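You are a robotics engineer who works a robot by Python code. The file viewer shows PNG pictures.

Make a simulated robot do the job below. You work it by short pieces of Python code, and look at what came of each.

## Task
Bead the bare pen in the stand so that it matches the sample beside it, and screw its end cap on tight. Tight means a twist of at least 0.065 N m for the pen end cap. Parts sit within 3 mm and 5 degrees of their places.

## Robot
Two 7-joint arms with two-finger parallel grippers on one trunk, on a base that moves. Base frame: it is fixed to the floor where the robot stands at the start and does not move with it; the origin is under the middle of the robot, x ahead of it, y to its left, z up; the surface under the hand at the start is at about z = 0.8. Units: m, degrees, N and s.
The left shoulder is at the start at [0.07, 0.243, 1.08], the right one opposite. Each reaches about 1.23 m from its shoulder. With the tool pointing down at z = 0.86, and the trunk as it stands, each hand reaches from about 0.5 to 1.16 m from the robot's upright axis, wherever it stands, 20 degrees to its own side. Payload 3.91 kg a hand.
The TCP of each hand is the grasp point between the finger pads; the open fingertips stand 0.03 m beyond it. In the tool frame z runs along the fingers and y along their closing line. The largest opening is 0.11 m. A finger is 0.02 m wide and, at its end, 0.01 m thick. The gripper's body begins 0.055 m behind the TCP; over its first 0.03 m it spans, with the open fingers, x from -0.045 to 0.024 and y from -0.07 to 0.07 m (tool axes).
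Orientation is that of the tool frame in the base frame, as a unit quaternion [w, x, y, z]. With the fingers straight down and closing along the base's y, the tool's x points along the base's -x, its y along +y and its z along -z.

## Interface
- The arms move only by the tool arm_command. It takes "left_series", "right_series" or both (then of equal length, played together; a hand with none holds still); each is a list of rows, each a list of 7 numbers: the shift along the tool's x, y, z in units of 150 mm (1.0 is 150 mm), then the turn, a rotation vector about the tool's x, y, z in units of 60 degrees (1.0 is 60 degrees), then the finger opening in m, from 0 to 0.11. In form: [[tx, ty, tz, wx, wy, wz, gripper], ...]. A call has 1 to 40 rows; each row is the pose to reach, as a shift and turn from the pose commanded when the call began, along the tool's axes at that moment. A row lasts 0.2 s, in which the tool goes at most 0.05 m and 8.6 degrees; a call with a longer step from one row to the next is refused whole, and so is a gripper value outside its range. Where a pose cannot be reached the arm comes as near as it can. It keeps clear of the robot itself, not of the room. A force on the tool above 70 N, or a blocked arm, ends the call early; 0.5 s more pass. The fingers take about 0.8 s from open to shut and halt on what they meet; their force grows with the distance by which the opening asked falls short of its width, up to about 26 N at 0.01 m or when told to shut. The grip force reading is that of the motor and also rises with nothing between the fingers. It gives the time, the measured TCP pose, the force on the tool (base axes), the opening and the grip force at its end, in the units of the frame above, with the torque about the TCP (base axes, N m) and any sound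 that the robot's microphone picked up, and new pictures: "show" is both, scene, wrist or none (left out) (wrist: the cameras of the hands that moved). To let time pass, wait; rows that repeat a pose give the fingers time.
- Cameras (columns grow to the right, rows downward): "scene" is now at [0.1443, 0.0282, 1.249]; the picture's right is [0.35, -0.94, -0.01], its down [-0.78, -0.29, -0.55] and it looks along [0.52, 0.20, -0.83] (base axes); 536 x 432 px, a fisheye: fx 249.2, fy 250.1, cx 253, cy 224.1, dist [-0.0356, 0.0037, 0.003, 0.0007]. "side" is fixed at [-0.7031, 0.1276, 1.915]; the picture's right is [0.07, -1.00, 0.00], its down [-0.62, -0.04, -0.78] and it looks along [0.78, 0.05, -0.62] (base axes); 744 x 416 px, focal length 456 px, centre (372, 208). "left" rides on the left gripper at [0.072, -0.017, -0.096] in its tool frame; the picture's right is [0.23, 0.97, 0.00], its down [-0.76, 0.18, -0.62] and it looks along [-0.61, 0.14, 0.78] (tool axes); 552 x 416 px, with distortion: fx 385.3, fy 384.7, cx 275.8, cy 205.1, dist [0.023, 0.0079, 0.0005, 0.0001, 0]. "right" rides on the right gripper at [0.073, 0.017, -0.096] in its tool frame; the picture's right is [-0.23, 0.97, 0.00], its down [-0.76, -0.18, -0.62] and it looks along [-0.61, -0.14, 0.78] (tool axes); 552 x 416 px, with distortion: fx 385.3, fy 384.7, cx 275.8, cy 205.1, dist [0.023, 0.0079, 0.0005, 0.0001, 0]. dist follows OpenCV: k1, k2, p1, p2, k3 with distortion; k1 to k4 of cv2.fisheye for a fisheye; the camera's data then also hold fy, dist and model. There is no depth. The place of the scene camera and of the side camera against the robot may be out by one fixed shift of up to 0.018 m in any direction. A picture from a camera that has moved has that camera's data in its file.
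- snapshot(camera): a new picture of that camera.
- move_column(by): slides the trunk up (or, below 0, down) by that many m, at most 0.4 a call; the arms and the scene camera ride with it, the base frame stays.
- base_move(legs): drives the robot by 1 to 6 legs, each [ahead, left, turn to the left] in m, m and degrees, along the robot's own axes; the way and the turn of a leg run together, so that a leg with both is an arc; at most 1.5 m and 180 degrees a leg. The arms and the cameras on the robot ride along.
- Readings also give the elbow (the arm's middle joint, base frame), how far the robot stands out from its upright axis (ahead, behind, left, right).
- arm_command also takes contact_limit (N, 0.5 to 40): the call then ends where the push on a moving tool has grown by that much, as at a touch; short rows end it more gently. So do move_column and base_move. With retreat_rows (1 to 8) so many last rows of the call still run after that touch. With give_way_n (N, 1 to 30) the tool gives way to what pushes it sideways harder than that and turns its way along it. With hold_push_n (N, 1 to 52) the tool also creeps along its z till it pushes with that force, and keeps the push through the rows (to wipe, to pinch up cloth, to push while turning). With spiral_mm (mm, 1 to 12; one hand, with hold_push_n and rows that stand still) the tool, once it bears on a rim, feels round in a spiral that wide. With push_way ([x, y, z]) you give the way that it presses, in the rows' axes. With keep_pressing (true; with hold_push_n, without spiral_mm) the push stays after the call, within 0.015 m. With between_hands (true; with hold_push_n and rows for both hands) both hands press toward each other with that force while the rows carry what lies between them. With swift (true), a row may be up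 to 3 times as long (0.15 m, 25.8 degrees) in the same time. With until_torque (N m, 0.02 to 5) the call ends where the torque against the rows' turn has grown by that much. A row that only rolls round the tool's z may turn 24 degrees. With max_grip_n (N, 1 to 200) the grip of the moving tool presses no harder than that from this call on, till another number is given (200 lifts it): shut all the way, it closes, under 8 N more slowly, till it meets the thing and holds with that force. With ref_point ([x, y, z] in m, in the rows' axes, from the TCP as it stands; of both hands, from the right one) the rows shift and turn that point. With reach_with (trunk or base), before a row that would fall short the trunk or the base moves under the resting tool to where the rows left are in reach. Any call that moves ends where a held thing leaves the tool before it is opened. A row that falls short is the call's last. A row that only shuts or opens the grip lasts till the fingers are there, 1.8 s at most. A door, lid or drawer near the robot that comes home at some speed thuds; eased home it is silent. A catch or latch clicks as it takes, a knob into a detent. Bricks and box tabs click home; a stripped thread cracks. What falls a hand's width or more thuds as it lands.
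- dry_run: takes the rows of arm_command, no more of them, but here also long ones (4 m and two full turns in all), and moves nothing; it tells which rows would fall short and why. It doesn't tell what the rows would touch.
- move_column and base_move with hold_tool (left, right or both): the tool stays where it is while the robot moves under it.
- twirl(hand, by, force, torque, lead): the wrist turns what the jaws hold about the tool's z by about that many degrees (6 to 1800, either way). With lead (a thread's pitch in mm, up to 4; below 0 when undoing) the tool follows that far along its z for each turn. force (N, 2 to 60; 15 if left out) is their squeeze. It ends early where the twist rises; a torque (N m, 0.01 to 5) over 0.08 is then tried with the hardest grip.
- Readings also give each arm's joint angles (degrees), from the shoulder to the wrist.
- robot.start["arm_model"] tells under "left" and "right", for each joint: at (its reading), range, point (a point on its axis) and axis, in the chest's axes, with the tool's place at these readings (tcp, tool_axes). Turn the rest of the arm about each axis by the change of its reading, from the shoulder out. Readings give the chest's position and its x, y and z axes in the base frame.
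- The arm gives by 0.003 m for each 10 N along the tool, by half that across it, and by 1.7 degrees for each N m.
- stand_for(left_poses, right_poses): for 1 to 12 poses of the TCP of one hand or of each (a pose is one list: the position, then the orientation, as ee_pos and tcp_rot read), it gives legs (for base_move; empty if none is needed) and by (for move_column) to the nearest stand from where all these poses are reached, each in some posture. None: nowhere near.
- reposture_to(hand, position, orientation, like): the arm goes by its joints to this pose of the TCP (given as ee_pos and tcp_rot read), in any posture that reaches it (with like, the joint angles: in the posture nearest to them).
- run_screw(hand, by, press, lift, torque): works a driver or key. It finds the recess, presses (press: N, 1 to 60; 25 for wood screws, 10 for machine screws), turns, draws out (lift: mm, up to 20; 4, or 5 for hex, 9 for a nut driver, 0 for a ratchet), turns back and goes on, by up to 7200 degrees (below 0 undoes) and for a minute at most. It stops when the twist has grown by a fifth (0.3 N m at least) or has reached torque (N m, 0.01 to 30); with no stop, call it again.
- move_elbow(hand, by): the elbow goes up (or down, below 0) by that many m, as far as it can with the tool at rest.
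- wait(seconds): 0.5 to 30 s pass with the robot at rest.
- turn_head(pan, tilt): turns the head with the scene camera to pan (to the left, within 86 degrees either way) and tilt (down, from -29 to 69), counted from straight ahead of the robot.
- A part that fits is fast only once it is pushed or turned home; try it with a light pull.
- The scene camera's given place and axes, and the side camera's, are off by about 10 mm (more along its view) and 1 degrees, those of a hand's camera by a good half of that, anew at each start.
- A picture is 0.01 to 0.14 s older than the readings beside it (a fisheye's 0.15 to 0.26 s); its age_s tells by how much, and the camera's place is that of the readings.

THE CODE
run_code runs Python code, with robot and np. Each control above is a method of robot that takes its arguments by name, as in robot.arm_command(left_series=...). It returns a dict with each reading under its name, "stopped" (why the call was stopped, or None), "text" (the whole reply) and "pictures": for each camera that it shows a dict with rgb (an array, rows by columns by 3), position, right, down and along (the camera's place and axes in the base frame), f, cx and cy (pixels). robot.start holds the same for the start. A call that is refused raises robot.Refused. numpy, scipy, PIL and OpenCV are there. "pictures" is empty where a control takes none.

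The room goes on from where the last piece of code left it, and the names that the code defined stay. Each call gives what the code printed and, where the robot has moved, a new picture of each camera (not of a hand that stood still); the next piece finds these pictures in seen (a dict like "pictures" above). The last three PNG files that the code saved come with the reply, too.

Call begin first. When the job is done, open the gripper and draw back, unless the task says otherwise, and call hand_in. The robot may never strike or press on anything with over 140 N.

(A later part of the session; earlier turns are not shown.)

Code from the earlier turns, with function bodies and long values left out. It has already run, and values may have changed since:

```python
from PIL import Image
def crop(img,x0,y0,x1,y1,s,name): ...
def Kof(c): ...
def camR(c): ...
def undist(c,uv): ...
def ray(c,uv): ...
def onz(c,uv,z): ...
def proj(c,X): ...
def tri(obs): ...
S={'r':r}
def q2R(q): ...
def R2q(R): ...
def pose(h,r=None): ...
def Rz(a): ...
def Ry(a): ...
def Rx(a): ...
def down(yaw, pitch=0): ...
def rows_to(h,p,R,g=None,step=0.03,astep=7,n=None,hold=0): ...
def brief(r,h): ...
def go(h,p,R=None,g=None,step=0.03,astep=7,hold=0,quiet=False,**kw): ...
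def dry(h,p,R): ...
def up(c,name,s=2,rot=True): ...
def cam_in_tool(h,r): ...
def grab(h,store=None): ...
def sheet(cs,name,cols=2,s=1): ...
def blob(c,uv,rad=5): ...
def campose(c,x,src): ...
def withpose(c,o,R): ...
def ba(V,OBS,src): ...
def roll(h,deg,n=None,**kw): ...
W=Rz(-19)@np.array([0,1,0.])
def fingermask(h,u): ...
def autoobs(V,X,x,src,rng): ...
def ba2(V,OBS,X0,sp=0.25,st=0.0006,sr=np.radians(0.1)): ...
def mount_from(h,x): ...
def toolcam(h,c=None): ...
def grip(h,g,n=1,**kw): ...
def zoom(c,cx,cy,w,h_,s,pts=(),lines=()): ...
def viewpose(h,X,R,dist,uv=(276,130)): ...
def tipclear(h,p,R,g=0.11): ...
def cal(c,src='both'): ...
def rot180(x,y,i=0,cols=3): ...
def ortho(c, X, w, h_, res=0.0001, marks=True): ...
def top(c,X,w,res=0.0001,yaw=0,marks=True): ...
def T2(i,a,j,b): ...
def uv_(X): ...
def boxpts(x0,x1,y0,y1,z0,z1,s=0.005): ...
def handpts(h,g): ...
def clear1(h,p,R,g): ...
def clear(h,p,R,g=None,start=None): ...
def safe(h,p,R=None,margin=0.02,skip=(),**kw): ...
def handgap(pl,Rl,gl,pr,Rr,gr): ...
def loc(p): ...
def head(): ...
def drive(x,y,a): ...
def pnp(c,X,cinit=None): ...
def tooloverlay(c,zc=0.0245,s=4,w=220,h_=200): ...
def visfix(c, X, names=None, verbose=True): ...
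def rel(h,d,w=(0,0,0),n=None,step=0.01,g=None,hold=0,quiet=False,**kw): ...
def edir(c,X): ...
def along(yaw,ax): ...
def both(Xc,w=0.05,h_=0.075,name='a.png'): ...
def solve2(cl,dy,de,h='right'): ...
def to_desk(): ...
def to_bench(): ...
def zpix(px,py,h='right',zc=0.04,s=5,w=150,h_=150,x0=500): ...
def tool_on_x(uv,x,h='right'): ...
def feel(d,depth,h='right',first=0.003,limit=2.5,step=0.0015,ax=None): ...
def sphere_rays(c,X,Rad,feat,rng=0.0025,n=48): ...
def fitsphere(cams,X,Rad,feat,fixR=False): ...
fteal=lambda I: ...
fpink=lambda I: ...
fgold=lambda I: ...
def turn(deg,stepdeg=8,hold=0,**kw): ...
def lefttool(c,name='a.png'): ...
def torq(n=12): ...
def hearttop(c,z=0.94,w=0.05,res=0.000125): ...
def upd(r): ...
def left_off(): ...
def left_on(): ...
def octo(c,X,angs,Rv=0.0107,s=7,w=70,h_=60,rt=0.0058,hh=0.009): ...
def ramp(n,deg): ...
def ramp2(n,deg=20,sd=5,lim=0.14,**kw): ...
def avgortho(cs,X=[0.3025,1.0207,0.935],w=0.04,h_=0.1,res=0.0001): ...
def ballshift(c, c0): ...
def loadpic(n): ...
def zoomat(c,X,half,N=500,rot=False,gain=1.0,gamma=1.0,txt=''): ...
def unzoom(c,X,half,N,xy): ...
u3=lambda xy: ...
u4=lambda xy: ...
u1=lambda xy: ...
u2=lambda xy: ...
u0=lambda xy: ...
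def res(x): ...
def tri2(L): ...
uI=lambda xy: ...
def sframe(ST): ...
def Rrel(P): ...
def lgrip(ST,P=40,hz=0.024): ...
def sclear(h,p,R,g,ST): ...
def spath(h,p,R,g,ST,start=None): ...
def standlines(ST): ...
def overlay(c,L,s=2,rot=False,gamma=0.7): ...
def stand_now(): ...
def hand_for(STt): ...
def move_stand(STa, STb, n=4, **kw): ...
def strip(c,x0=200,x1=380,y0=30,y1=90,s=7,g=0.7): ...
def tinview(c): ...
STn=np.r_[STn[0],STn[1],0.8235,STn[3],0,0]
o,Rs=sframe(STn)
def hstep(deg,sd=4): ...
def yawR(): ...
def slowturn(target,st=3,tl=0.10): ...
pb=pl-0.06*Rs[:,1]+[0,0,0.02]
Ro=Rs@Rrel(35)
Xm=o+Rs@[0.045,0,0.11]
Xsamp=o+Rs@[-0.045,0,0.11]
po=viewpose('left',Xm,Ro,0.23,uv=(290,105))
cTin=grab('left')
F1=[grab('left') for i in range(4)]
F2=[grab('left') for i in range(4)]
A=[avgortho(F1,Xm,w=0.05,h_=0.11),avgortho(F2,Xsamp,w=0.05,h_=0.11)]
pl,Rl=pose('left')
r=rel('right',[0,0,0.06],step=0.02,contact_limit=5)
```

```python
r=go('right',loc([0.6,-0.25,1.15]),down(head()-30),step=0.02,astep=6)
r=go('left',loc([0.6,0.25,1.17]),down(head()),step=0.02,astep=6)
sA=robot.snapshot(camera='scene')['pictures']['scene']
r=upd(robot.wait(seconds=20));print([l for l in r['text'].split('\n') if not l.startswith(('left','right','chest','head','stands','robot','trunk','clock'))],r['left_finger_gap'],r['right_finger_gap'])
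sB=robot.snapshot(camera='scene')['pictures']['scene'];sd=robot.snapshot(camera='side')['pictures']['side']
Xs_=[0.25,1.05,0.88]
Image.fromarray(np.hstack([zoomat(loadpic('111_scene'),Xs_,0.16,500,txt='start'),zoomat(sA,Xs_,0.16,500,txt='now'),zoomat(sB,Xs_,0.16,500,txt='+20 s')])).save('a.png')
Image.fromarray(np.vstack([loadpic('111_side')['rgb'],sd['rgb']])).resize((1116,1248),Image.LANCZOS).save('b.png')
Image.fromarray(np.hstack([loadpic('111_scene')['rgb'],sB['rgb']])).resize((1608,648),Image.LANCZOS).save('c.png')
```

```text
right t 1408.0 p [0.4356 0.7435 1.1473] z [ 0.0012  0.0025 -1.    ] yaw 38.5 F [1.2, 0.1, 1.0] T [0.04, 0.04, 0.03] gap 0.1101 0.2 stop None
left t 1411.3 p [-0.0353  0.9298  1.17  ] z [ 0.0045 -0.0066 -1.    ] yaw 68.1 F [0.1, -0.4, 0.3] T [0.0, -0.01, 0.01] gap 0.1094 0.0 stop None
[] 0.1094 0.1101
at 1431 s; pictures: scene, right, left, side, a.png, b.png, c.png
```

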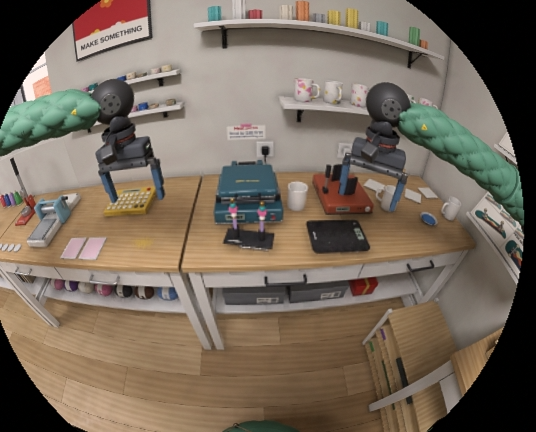

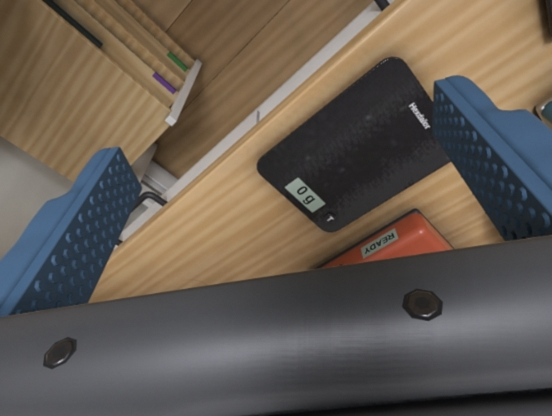

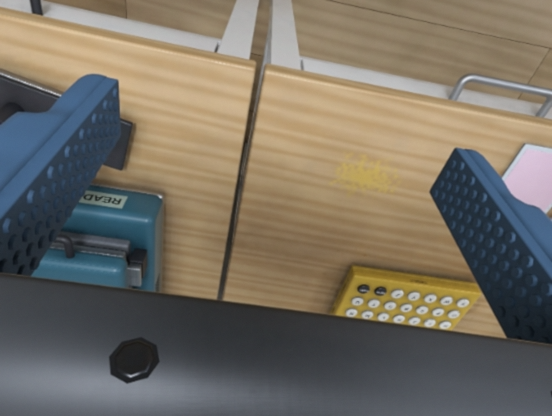

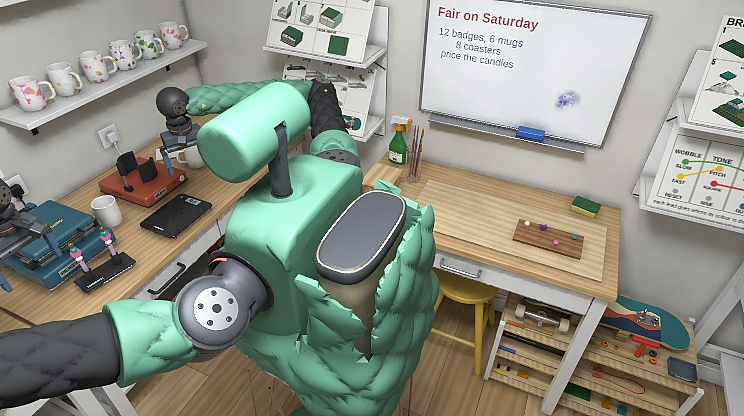

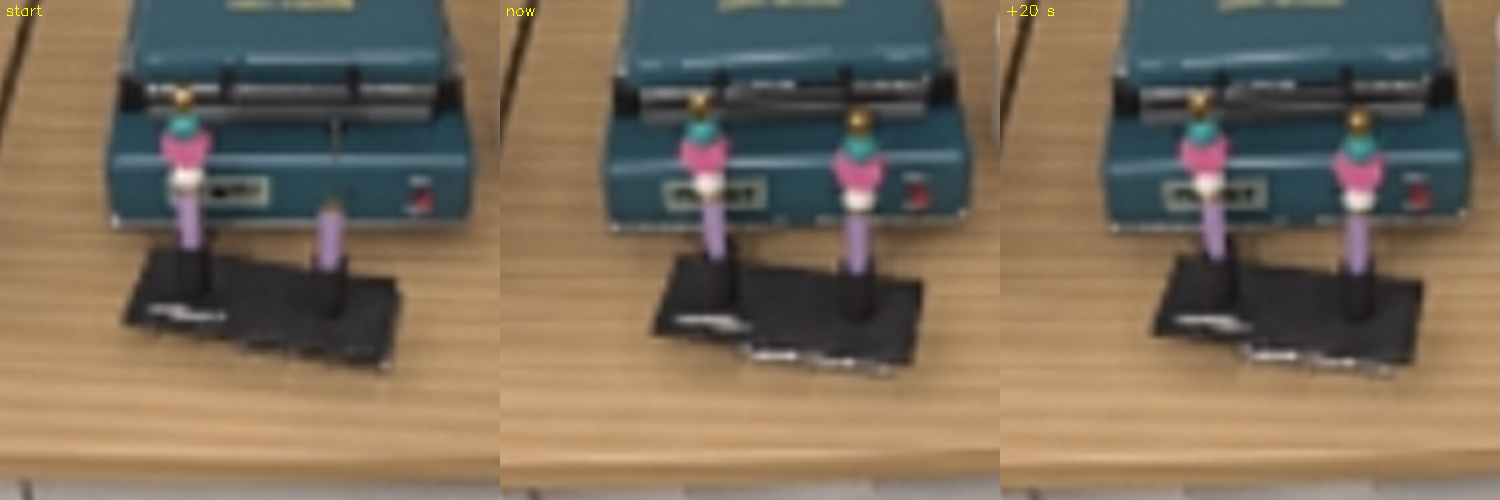

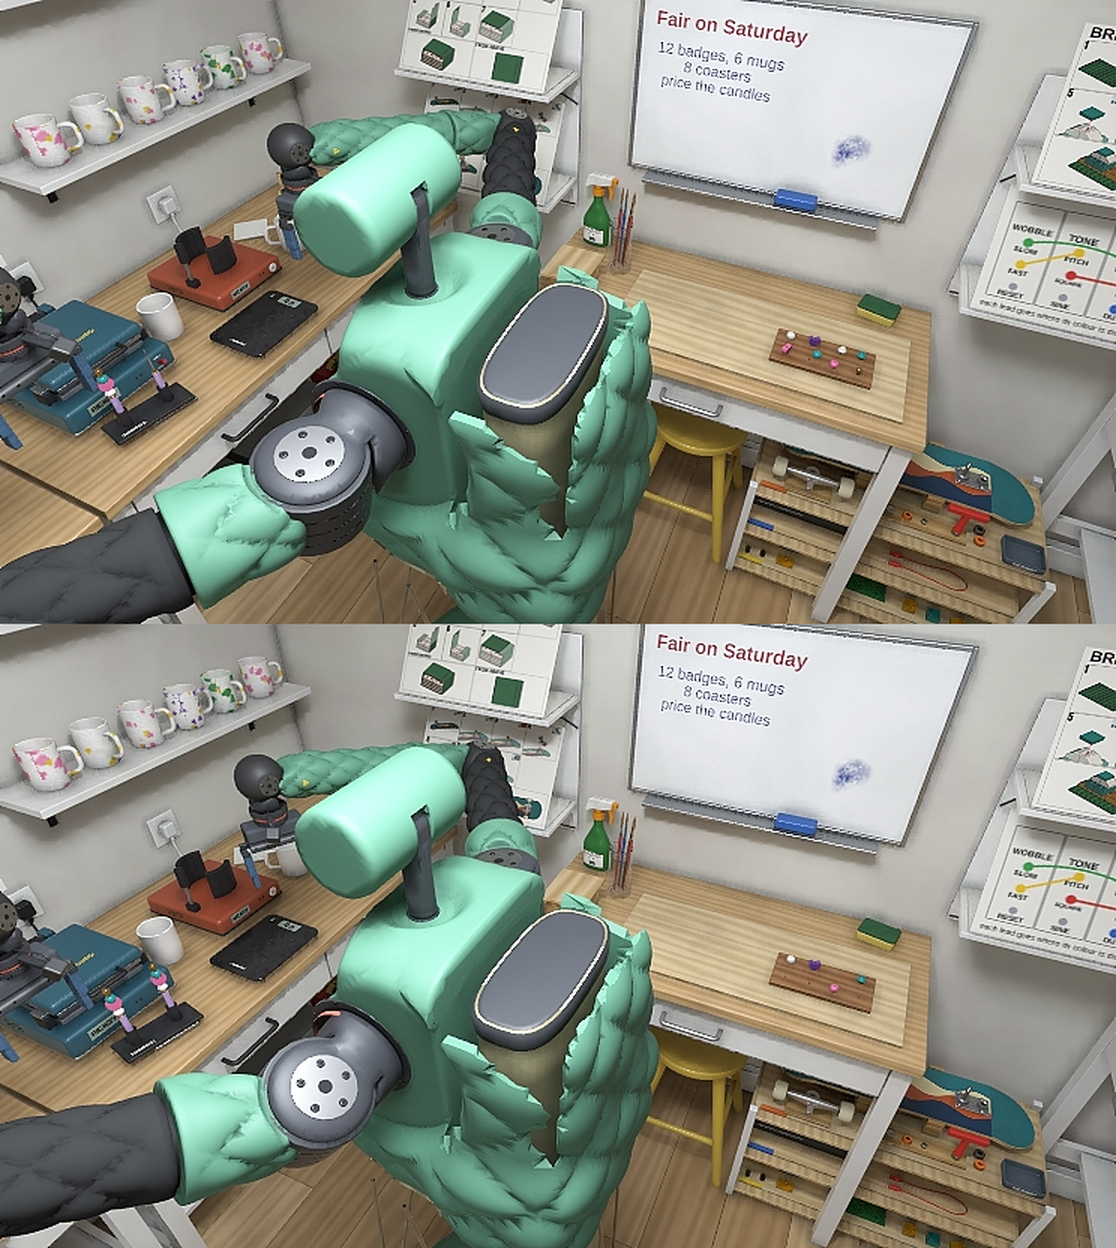

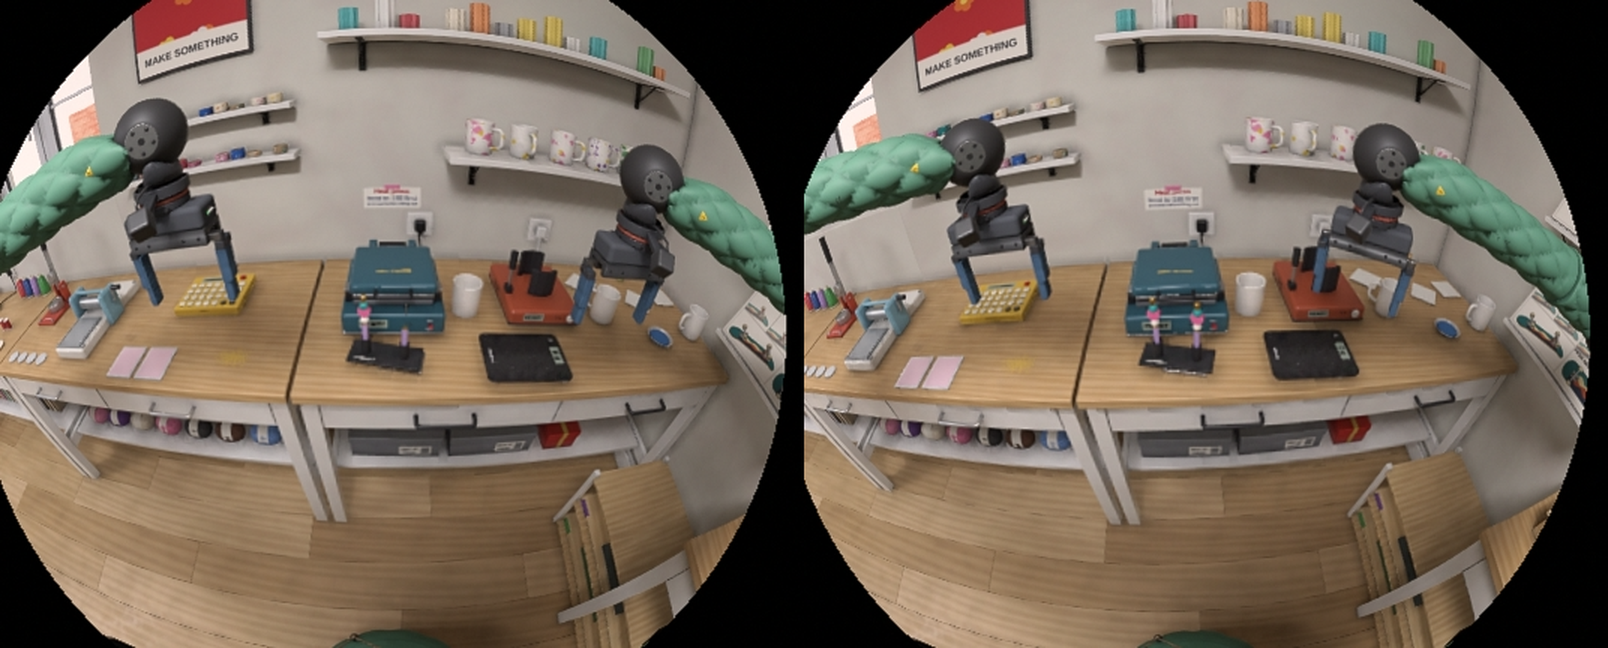

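Request:
hand_in()

```text
Handed in.
```

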